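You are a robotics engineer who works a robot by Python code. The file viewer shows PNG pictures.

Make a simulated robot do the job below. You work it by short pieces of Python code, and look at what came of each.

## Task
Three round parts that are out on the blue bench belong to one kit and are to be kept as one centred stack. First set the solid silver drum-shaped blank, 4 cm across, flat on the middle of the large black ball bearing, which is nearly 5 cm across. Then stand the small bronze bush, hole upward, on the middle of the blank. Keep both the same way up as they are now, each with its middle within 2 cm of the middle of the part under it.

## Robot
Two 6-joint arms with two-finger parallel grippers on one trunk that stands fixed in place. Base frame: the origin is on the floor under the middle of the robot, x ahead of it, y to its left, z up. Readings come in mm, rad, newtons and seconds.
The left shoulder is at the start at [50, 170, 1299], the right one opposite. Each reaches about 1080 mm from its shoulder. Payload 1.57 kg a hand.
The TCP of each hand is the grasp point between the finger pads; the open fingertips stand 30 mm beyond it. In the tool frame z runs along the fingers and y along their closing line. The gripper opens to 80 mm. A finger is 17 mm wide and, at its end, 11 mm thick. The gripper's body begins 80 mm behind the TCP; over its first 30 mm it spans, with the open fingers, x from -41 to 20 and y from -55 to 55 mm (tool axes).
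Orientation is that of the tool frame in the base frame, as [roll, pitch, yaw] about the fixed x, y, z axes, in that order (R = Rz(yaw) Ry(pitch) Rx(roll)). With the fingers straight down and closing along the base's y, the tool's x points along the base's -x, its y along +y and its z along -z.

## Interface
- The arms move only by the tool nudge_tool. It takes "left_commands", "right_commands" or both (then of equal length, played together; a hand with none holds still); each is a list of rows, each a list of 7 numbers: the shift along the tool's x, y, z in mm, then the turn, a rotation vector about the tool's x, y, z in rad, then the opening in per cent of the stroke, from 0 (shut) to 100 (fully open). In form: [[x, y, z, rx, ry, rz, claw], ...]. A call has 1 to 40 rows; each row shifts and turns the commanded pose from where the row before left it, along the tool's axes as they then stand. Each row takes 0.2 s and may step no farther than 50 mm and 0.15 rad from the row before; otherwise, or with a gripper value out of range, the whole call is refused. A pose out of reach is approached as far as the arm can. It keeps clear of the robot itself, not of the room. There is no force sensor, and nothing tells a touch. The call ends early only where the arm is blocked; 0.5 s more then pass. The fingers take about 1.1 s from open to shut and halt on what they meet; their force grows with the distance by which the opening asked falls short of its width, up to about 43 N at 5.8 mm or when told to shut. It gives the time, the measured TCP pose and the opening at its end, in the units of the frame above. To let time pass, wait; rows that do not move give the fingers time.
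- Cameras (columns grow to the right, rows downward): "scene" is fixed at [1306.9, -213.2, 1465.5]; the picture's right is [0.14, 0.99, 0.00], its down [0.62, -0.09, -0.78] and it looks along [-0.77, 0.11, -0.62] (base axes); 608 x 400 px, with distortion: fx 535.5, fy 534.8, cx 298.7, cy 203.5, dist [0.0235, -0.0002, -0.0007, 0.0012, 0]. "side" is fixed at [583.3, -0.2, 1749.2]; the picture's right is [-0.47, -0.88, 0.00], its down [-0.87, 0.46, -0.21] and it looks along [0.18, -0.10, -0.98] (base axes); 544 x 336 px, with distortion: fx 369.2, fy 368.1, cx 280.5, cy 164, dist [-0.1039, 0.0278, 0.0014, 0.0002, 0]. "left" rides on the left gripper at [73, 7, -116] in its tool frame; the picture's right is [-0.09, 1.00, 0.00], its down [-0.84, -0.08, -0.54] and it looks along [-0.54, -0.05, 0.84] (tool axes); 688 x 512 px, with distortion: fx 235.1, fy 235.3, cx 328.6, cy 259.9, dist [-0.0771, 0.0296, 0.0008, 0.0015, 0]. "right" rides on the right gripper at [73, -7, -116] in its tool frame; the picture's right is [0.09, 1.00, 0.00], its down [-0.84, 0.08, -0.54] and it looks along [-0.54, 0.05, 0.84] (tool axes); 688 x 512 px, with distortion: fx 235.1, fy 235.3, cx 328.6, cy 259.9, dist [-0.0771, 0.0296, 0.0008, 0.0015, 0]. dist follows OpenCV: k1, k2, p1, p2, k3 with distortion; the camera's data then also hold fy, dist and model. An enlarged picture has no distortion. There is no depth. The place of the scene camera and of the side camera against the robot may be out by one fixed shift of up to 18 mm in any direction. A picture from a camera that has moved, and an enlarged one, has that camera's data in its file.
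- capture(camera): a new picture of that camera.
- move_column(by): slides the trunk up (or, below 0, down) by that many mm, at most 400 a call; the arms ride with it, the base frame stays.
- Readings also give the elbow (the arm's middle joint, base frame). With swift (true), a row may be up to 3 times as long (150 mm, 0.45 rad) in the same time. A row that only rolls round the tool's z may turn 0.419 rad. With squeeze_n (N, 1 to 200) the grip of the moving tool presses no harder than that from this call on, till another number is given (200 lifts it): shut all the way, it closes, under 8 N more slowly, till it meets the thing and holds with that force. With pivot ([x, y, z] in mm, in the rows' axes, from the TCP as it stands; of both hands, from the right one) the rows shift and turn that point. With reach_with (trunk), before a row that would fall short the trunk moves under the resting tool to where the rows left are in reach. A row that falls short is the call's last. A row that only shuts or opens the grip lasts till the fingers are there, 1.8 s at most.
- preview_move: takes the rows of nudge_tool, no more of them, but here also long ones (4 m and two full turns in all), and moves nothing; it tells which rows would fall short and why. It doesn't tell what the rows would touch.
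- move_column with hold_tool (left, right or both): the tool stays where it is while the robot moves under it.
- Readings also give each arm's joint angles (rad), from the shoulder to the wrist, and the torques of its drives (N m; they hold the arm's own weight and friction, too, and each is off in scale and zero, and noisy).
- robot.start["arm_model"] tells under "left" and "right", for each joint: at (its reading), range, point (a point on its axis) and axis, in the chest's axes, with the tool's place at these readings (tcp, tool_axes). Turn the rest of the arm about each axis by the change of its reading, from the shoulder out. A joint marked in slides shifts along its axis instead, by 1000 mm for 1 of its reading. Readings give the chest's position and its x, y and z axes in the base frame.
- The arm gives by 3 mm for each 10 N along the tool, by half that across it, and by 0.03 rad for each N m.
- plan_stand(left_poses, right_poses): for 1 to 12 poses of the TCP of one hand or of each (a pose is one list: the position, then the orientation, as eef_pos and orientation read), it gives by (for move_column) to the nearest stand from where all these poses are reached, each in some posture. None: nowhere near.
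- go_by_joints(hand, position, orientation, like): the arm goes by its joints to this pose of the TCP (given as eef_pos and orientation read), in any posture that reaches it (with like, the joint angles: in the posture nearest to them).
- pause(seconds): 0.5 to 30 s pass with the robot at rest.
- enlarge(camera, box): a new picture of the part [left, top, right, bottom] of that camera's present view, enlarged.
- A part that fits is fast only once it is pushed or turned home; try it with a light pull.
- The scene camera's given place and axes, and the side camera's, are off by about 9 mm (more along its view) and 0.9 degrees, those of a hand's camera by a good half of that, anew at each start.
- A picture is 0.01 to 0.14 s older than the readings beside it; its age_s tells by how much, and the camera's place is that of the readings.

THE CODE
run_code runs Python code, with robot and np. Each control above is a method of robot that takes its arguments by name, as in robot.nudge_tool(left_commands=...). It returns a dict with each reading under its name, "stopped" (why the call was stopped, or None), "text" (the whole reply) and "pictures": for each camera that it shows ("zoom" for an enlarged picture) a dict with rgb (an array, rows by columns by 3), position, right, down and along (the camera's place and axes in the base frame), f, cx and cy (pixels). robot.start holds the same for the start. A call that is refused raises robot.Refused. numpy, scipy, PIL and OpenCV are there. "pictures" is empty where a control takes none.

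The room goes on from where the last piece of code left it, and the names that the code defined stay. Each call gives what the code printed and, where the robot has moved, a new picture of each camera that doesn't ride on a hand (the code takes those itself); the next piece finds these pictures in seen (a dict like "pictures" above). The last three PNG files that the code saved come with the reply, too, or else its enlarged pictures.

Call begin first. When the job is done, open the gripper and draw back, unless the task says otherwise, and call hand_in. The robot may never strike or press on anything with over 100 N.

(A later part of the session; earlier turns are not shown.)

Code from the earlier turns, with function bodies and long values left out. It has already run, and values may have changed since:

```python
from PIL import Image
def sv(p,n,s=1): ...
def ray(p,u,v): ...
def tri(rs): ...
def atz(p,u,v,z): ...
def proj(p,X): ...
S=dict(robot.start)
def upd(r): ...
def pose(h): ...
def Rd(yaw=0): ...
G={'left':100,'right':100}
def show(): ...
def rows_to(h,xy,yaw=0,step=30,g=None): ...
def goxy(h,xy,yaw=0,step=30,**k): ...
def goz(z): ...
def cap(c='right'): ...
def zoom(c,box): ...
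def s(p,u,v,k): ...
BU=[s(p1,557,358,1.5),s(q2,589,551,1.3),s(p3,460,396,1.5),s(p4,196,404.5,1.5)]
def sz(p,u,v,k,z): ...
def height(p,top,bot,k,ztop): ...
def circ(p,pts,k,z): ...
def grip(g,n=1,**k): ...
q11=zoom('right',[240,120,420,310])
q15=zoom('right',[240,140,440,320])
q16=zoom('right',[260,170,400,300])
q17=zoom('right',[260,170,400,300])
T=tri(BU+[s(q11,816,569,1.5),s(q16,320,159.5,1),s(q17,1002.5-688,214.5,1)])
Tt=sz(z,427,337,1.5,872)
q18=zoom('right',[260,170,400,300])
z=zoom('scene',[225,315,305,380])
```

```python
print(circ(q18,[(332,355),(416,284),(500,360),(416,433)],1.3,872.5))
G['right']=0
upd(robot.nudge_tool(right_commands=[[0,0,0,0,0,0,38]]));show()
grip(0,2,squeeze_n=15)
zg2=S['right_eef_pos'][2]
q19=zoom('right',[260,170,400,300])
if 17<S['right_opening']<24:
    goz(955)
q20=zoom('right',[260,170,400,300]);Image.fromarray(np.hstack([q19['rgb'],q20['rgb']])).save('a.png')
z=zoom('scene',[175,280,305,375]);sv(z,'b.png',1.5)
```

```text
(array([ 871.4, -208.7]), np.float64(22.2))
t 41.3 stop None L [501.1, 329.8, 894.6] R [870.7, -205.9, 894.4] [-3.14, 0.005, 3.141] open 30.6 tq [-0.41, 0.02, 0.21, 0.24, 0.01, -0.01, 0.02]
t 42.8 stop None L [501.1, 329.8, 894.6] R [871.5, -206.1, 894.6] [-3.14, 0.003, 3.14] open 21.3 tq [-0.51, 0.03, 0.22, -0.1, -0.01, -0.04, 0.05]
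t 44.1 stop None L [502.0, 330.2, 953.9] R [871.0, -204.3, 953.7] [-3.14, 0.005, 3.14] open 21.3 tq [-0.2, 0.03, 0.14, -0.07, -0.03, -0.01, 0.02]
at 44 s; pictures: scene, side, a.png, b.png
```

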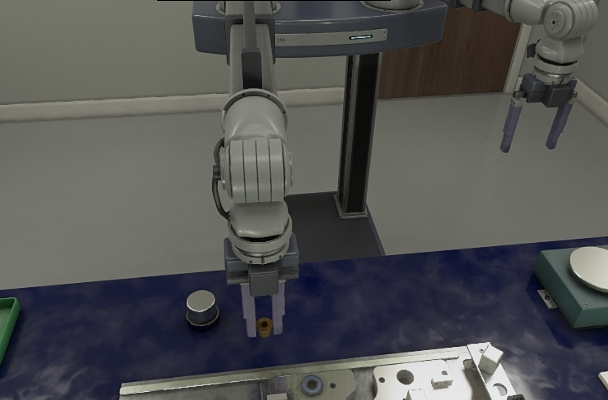

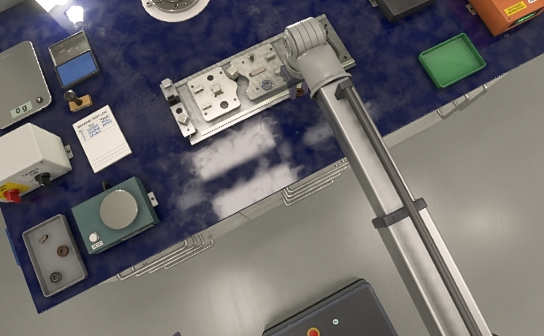

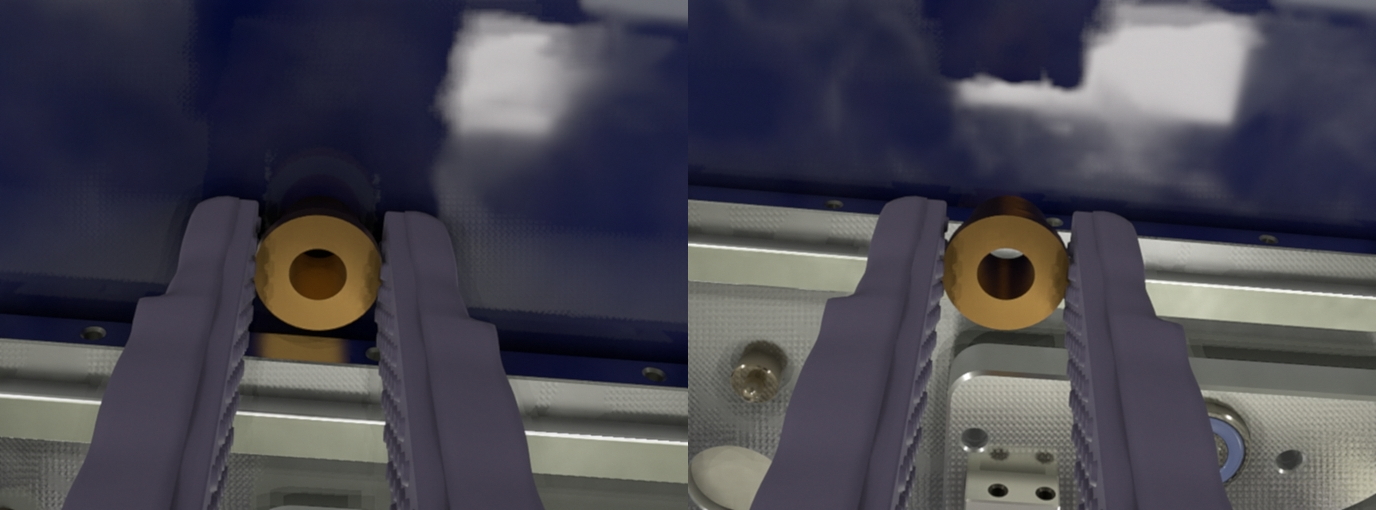

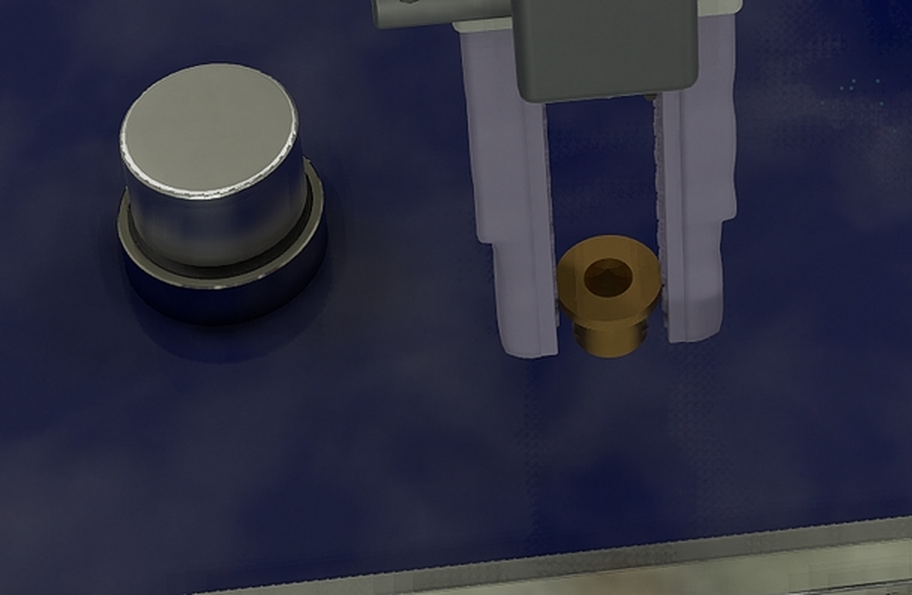

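```python
p,R=pose('right')
hb=circ(q20,[(943-688,270),(1006-688,215),(1068-688,274),(1005-688,331)],1,p[2]-22);print(hb,hb[0]-p[:2])
tgt2=np.array([787.8,-294.5])-(hb[0]-p[:2])+np.array([0,0.4]);print(tgt2)
goxy('right',tgt2,step=15)
upd(robot.pause(seconds=0.5));show()
q21=zoom('right',[260,160,400,290]);sv(q21,'a.png',1.3)
z=zoom('scene',[165,260,245,335]);sv(z,'b.png',1.5)
```

```text
(array([ 872.2, -207.4]), np.float64(22.0)) [ 1.2 -3.1]
[ 786.6 -291. ]
t 46.4 stop None L [501.7, 330.2, 954.1] R [785.8, -290.5, 953.7] [-3.14, 0.005, 3.14] open 21.3 tq [-0.13, 0.03, -0.52, -0.4, -0.11, -0.1, 0.03]
t 46.9 stop None L [501.8, 330.1, 954.1] R [785.3, -290.5, 953.7] [-3.14, 0.005, 3.14] open 21.3 tq [-0.26, 0.04, 0.21, 0.28, -0.02, -0.01, 0.01]
at 47 s; pictures: scene, side, a.png, b.png
```

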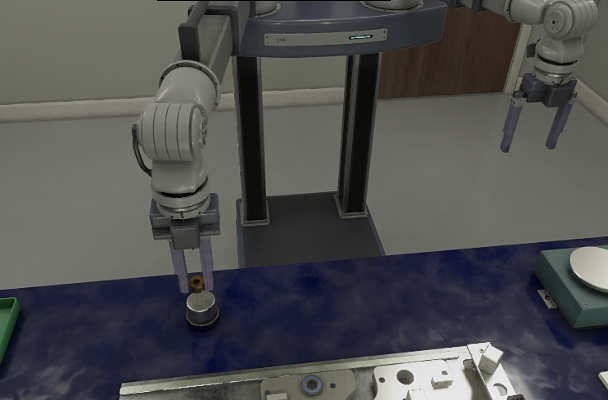

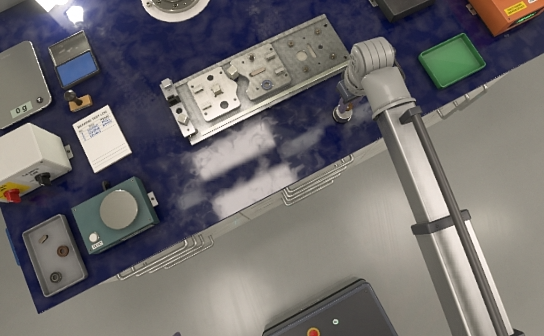

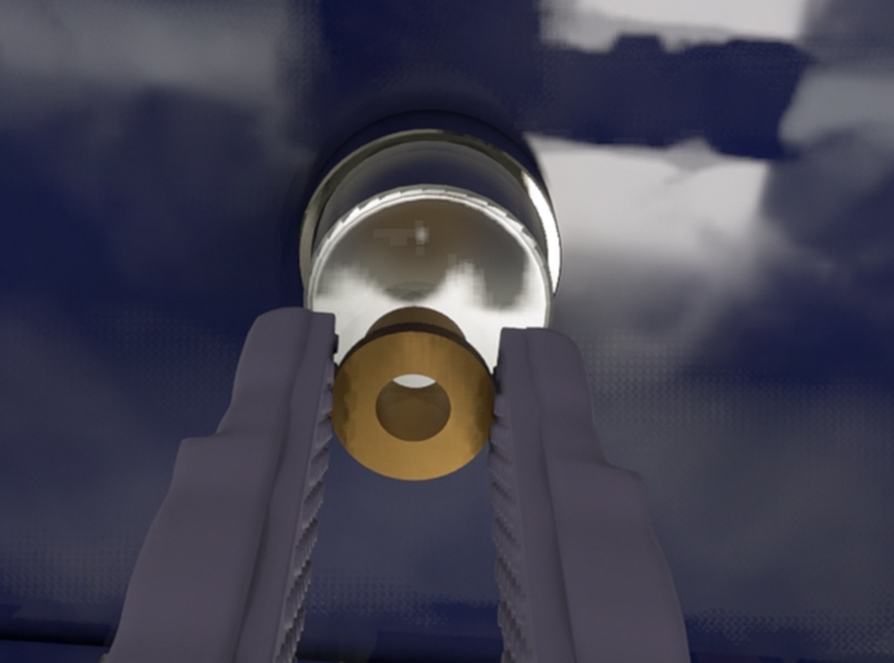

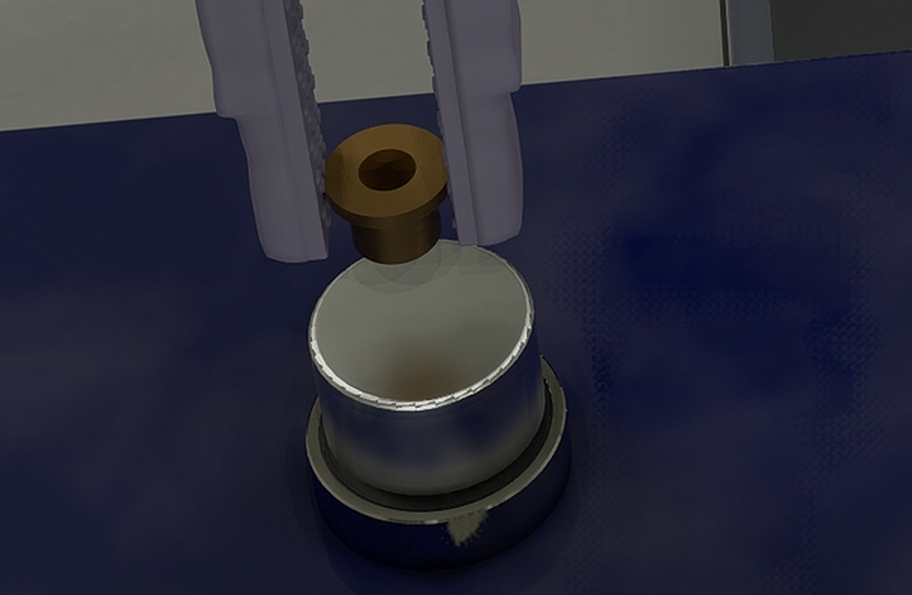

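```python
p,R=pose('right')
c1=circ(q21,[(305,298),(345,216),(428,185),(515,222),(553,310)],1.3,894.5)
c2=circ(q21,[(332,402),(414,331),(495,406),(414,481)],1.3,p[2]-22)
print(c1,c2)
d=c1[0]-c2[0]+np.array([0,0.4]);print(d)
upd(robot.nudge_tool(right_commands=[[float(-d[0]),float(d[1]),0,0,0,0,0]]));show()
goz(938)
upd(robot.pause(seconds=0.5));show()
q22=zoom('right',[260,170,400,300]);sv(q22,'a.png',1.3)
z=zoom('scene',[165,265,245,335]);sv(z,'b.png',1.5)
```

```text
(array([ 786.9, -294.1]), np.float64(39.5)) (array([ 785.4, -295.8]), np.float64(22.0))
[1.5 2.1]
t 47.5 stop None L [501.8, 330.2, 954.1] R [787.2, -289.1, 954.4] [-3.14, 0.005, 3.14] open 21.3 tq [-0.13, 0.03, -0.22, 0.09, -0.04, -0.04, 0.03]
t 48.4 stop None L [500.7, 330.3, 938.8] R [787.1, -289.6, 937.6] [-3.14, 0.005, 3.14] open 21.3 tq [-0.13, 0.04, 0.17, 0.27, -0.01, -0.01, 0.0]
t 48.9 stop None L [500.8, 330.2, 938.8] R [787.6, -289.5, 937.5] [-3.14, 0.005, 3.14] open 21.3 tq [-0.02, 0.02, 0.18, -0.14, 0.0, 0.0, 0.01]
at 49 s; pictures: scene, side, a.png, b.png
```

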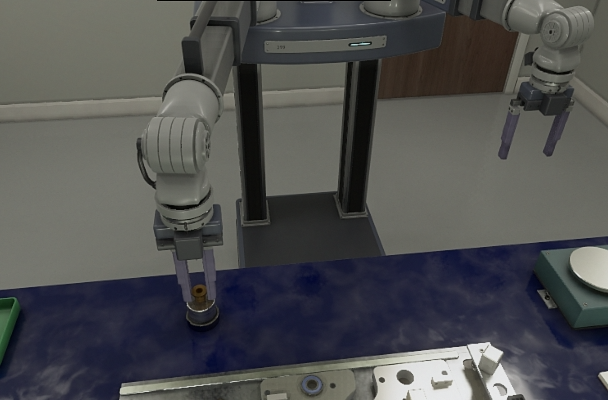

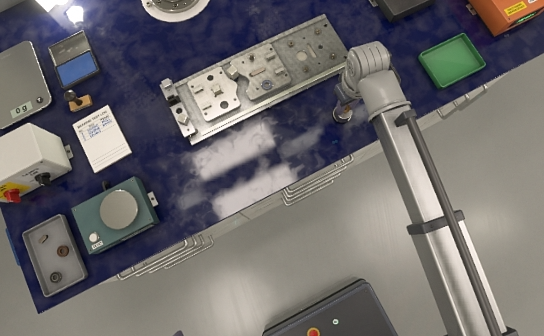

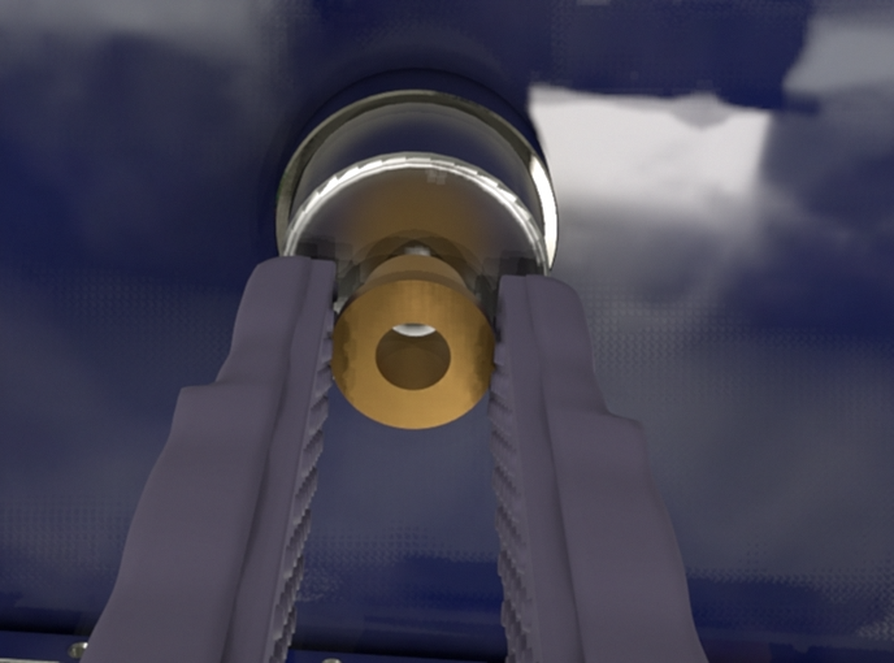

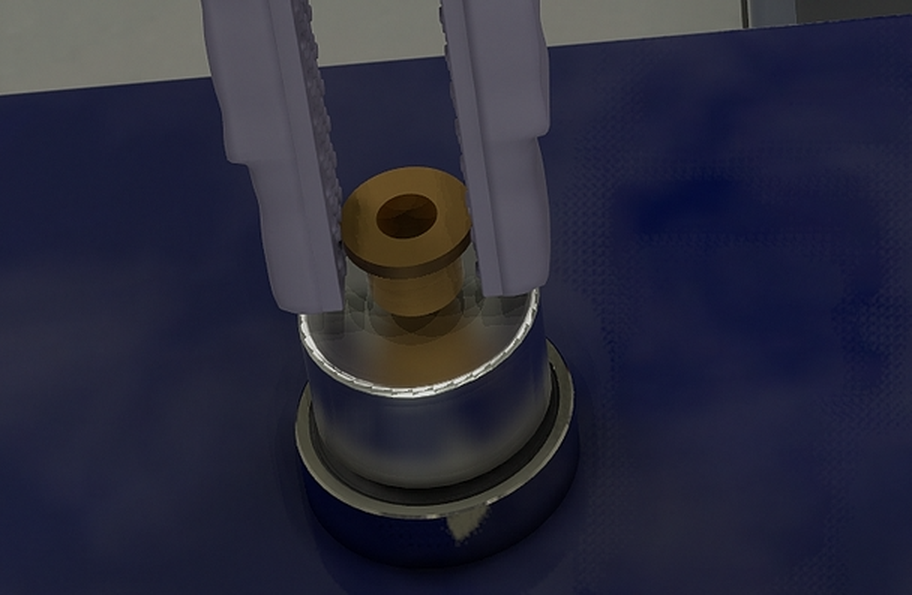

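```python
ims=[]
for dz in(-2.5,-1.5,-1.2,-1.2,-1.2):
    upd(robot.move_column(by=dz));upd(robot.pause(seconds=0.5));show()
    ims.append(zoom('scene',[175,275,230,320])['rgb'])
    if S['right_joint torques'][2]<-1.0: break
Image.fromarray(np.hstack(ims[-2:])).save('a.png')
q23=zoom('right',[260,170,400,300]);sv(q23,'b.png',1.3)
```

```text
t 50.2 stop None L [501.9, 331.7, 935.7] R [788.3, -289.7, 935.4] [-3.14, 0.005, 3.14] open 21.3 tq [0.05, 0.02, 0.05, -0.18, -0.01, -0.02, 0.01]
t 51.5 stop None L [502.0, 331.7, 935.0] R [787.8, -289.8, 935.3] [-3.14, 0.005, 3.14] open 21.3 tq [0.04, 0.04, 0.0, 0.08, -0.03, 0.0, 0.01]
t 52.7 stop None L [501.4, 330.9, 933.8] R [787.6, -287.4, 932.9] [-3.14, 0.005, 3.14] open 21.3 tq [0.02, 0.04, 0.06, 0.15, 0.03, 0.0, 0.01]
t 54.0 stop None L [501.6, 330.2, 932.3] R [788.0, -288.3, 932.2] [-3.14, 0.005, 3.14] open 21.3 tq [-0.32, 0.03, 0.11, 0.14, 0.11, 0.02, 0.01]
t 55.2 stop None L [501.3, 331.0, 930.6] R [787.5, -288.7, 930.3] [-3.14, 0.005, 3.14] open 20.9 tq [-0.27, 0.03, 0.17, 0.18, 0.1, 0.03, 0.01]
at 55 s; pictures: scene, side, a.png, b.png
```

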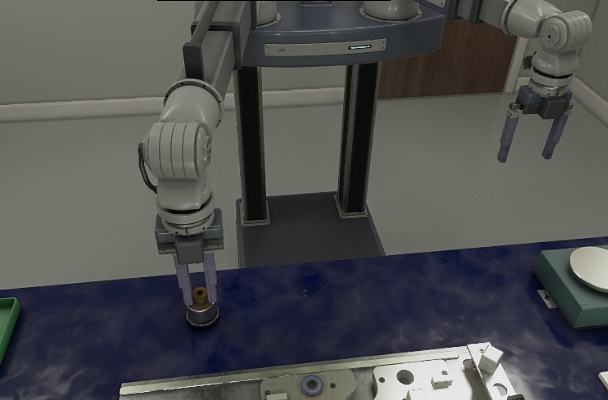

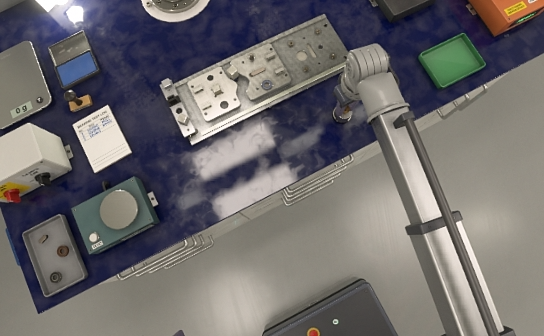

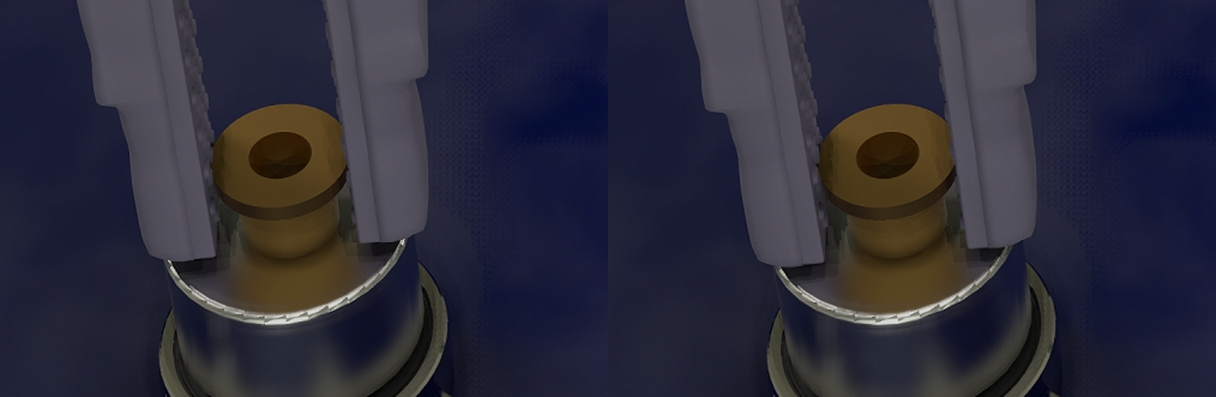

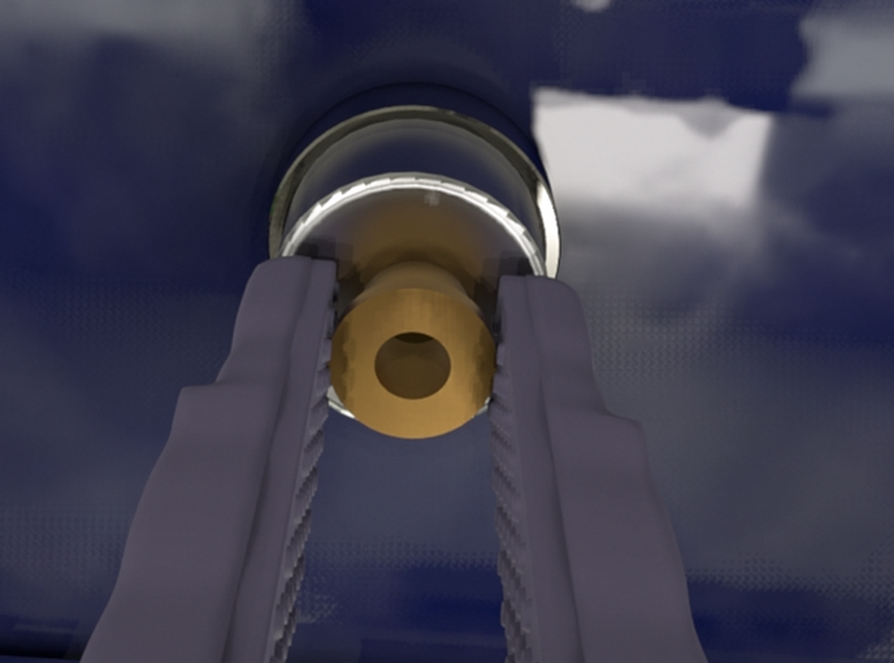

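```python
G['right']=75
upd(robot.nudge_tool(right_commands=[[0,0,0,0,0,0,g] for g in(32,38,50,75)]));show()
z0=zoom('scene',[165,265,245,335]);sv(z0,'c.png',1)
goz(990)
q24=zoom('right',[270,150,390,260]);sv(q24,'a.png',1.3)
z=zoom('scene',[165,265,245,335]);sv(z,'b.png',1.5)
```

```text
t 56.8 stop None L [501.8, 330.8, 930.3] R [787.9, -289.2, 929.8] [3.138, 0.0, 3.141] open 60.1 tq [0.29, 0.03, -0.17, 0.13, -0.01, 0.0, 0.01]
t 58.1 stop None L [500.8, 329.6, 989.5] R [788.7, -289.0, 989.8] [3.138, 0.0, 3.141] open 60.1 tq [-0.13, 0.04, 0.3, 0.31, -0.01, -0.02, 0.02]
at 58 s; pictures: scene, side, c.png, a.png, b.png
```

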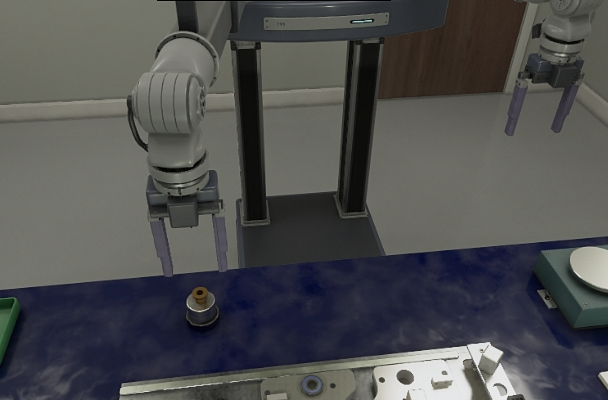

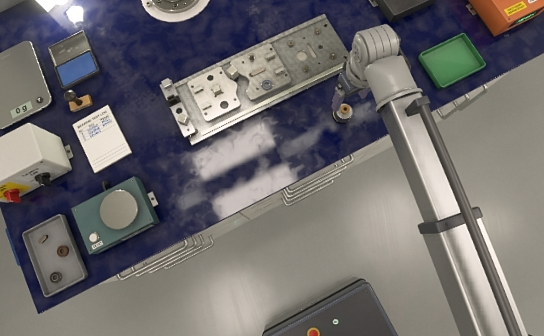

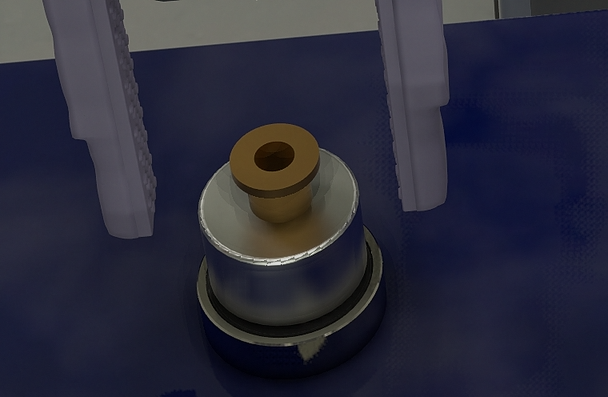

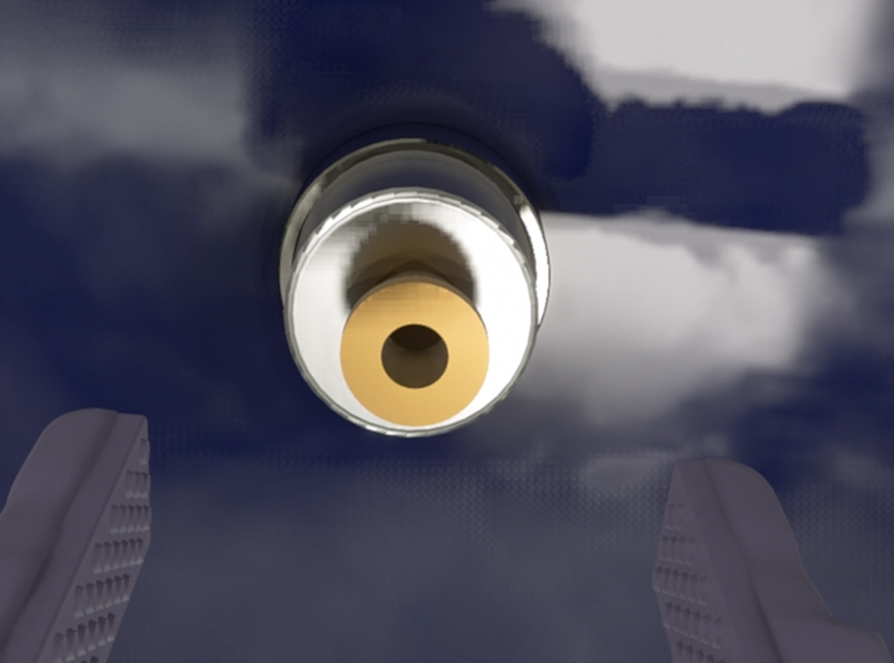

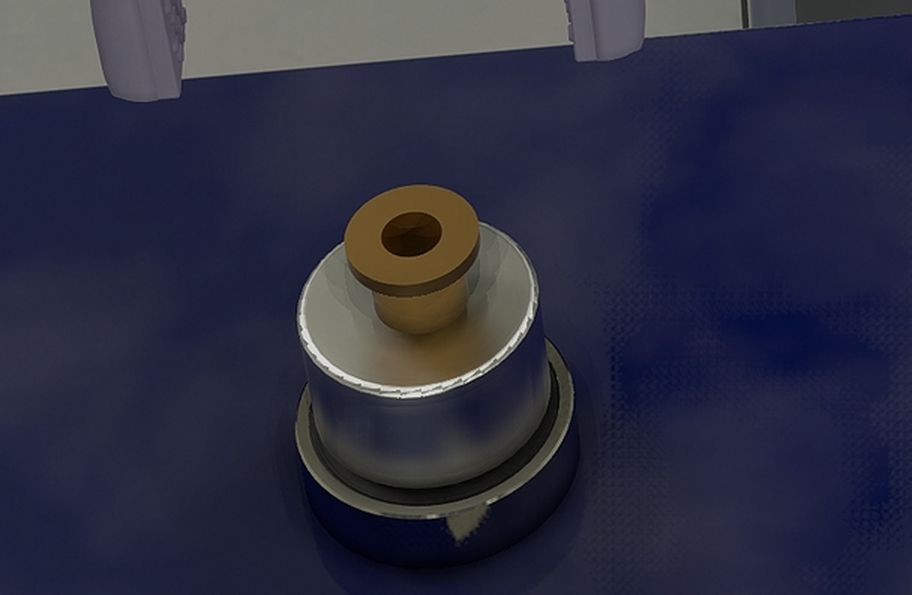

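```python
print('bearing',circ(q24,[(279,270),(322,174),(415,138),(510,180),(551,280)],1.3,871))
print('blank',circ(q24,[(284,310),(412,187),(539,316),(412,438)],1.3,894))
print('bush',circ(q24,[(341,352),(415,280),(490,356),(415,427)],1.3,910.5))
goz(1078)
G['right']=100
goxy('right',(600,-440))
upd(robot.pause(seconds=5))
z=zoom('scene',[165,265,245,335]);sv(z,'b.png',1.5)
sv(zoom('side',[315,88,371,138]),'a.png',1.3)
f=cap('side');Image.fromarray(np.vstack([robot.start['pictures']['side']['rgb'],f['rgb']])).resize((816,1008),Image.LANCZOS).save('c.png')
```

```text
bearing (array([ 788.7, -293.2]), np.float64(46.8))
blank (array([ 787.6, -293.4]), np.float64(40.4))
bush (array([ 787.5, -292.6]), np.float64(22.3))
t 59.7 stop None L [502.0, 330.5, 1077.9] R [788.2, -289.8, 1078.0] [3.138, 0.0, 3.141] open 60.1 tq [0.19, 0.03, -0.12, -0.29, -0.02, -0.01, 0.01]
t 62.1 stop None L [502.0, 330.3, 1078.1] R [598.6, -439.2, 1078.9] [3.138, 0.0, 3.141] open 79.8 tq [-0.39, 0.03, 0.11, 0.15, -0.11, -0.1, 0.06]
at 67 s; pictures: scene, side, b.png, a.png, c.png
```

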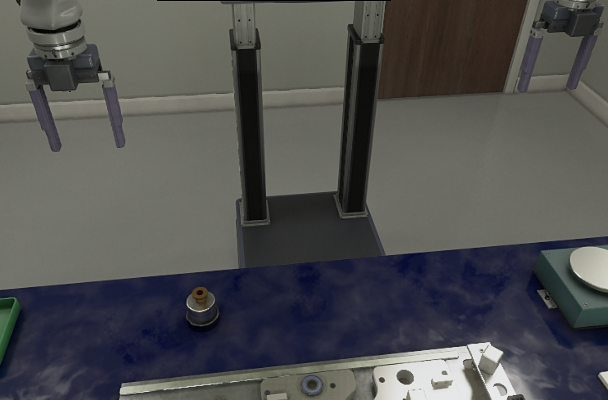

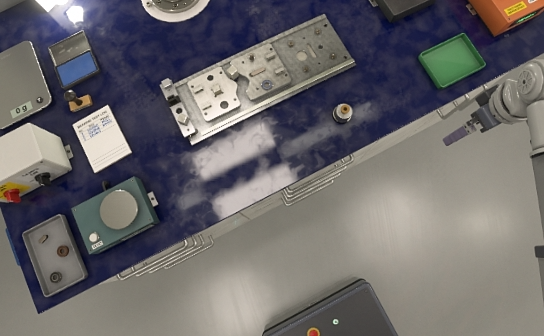

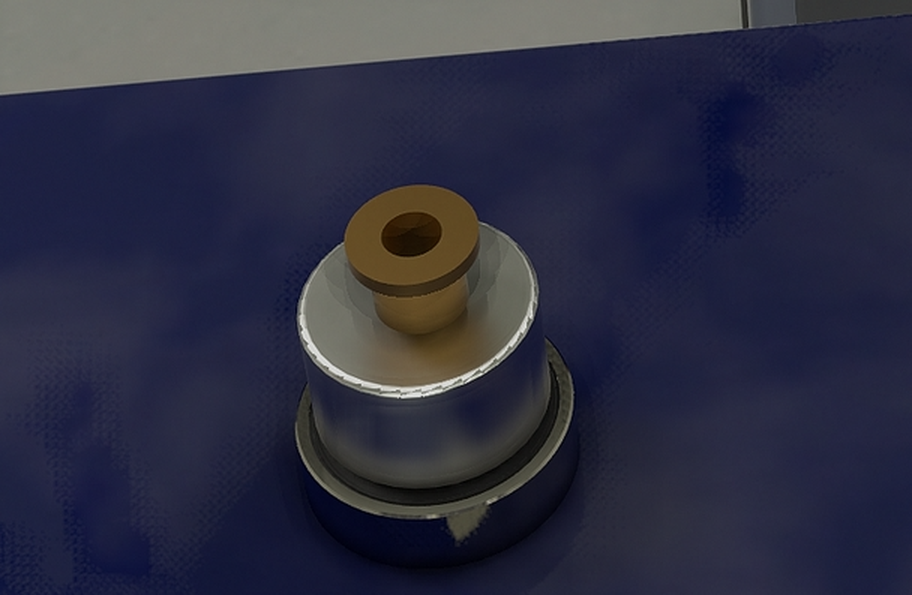

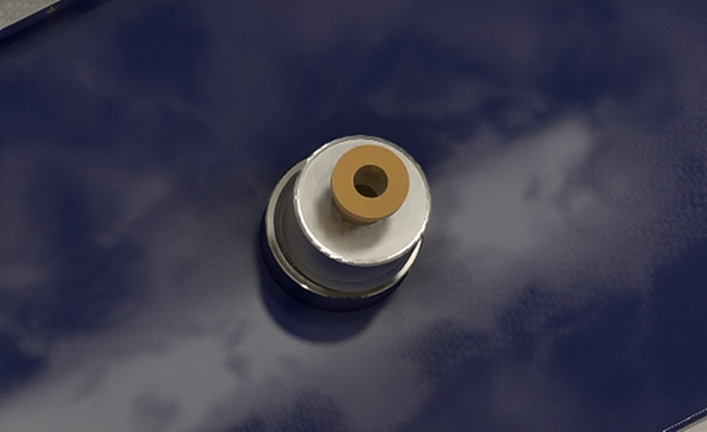

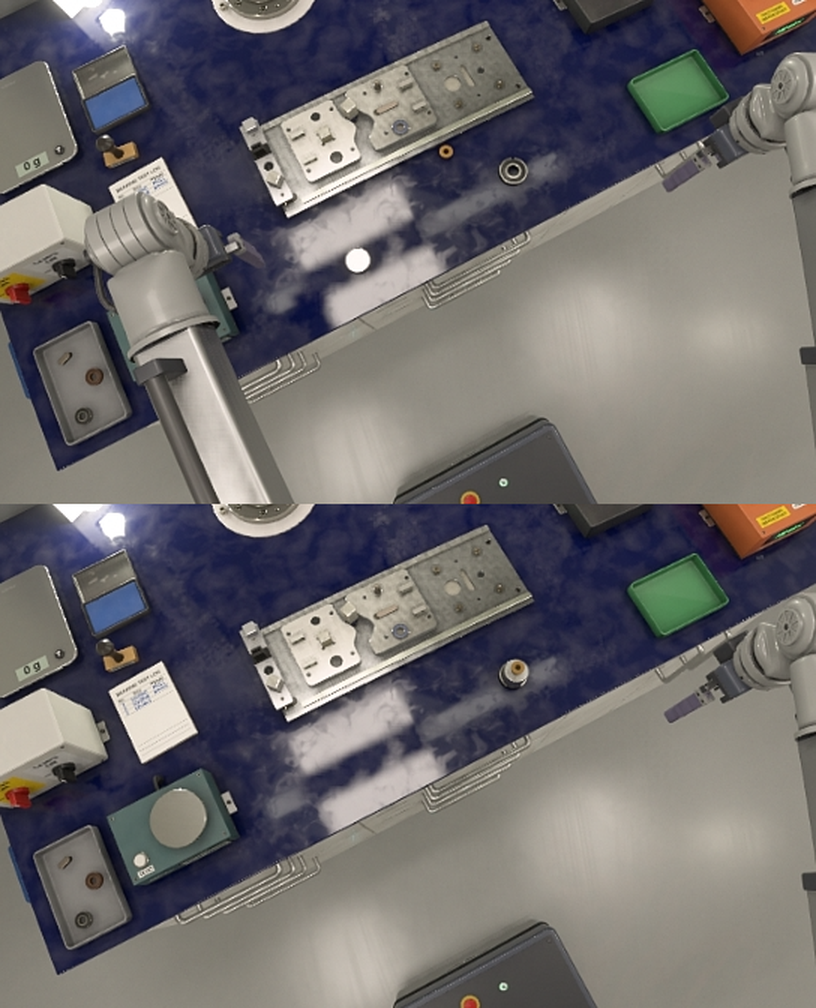

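Request:
hand_in()

```text
Handed in.
```

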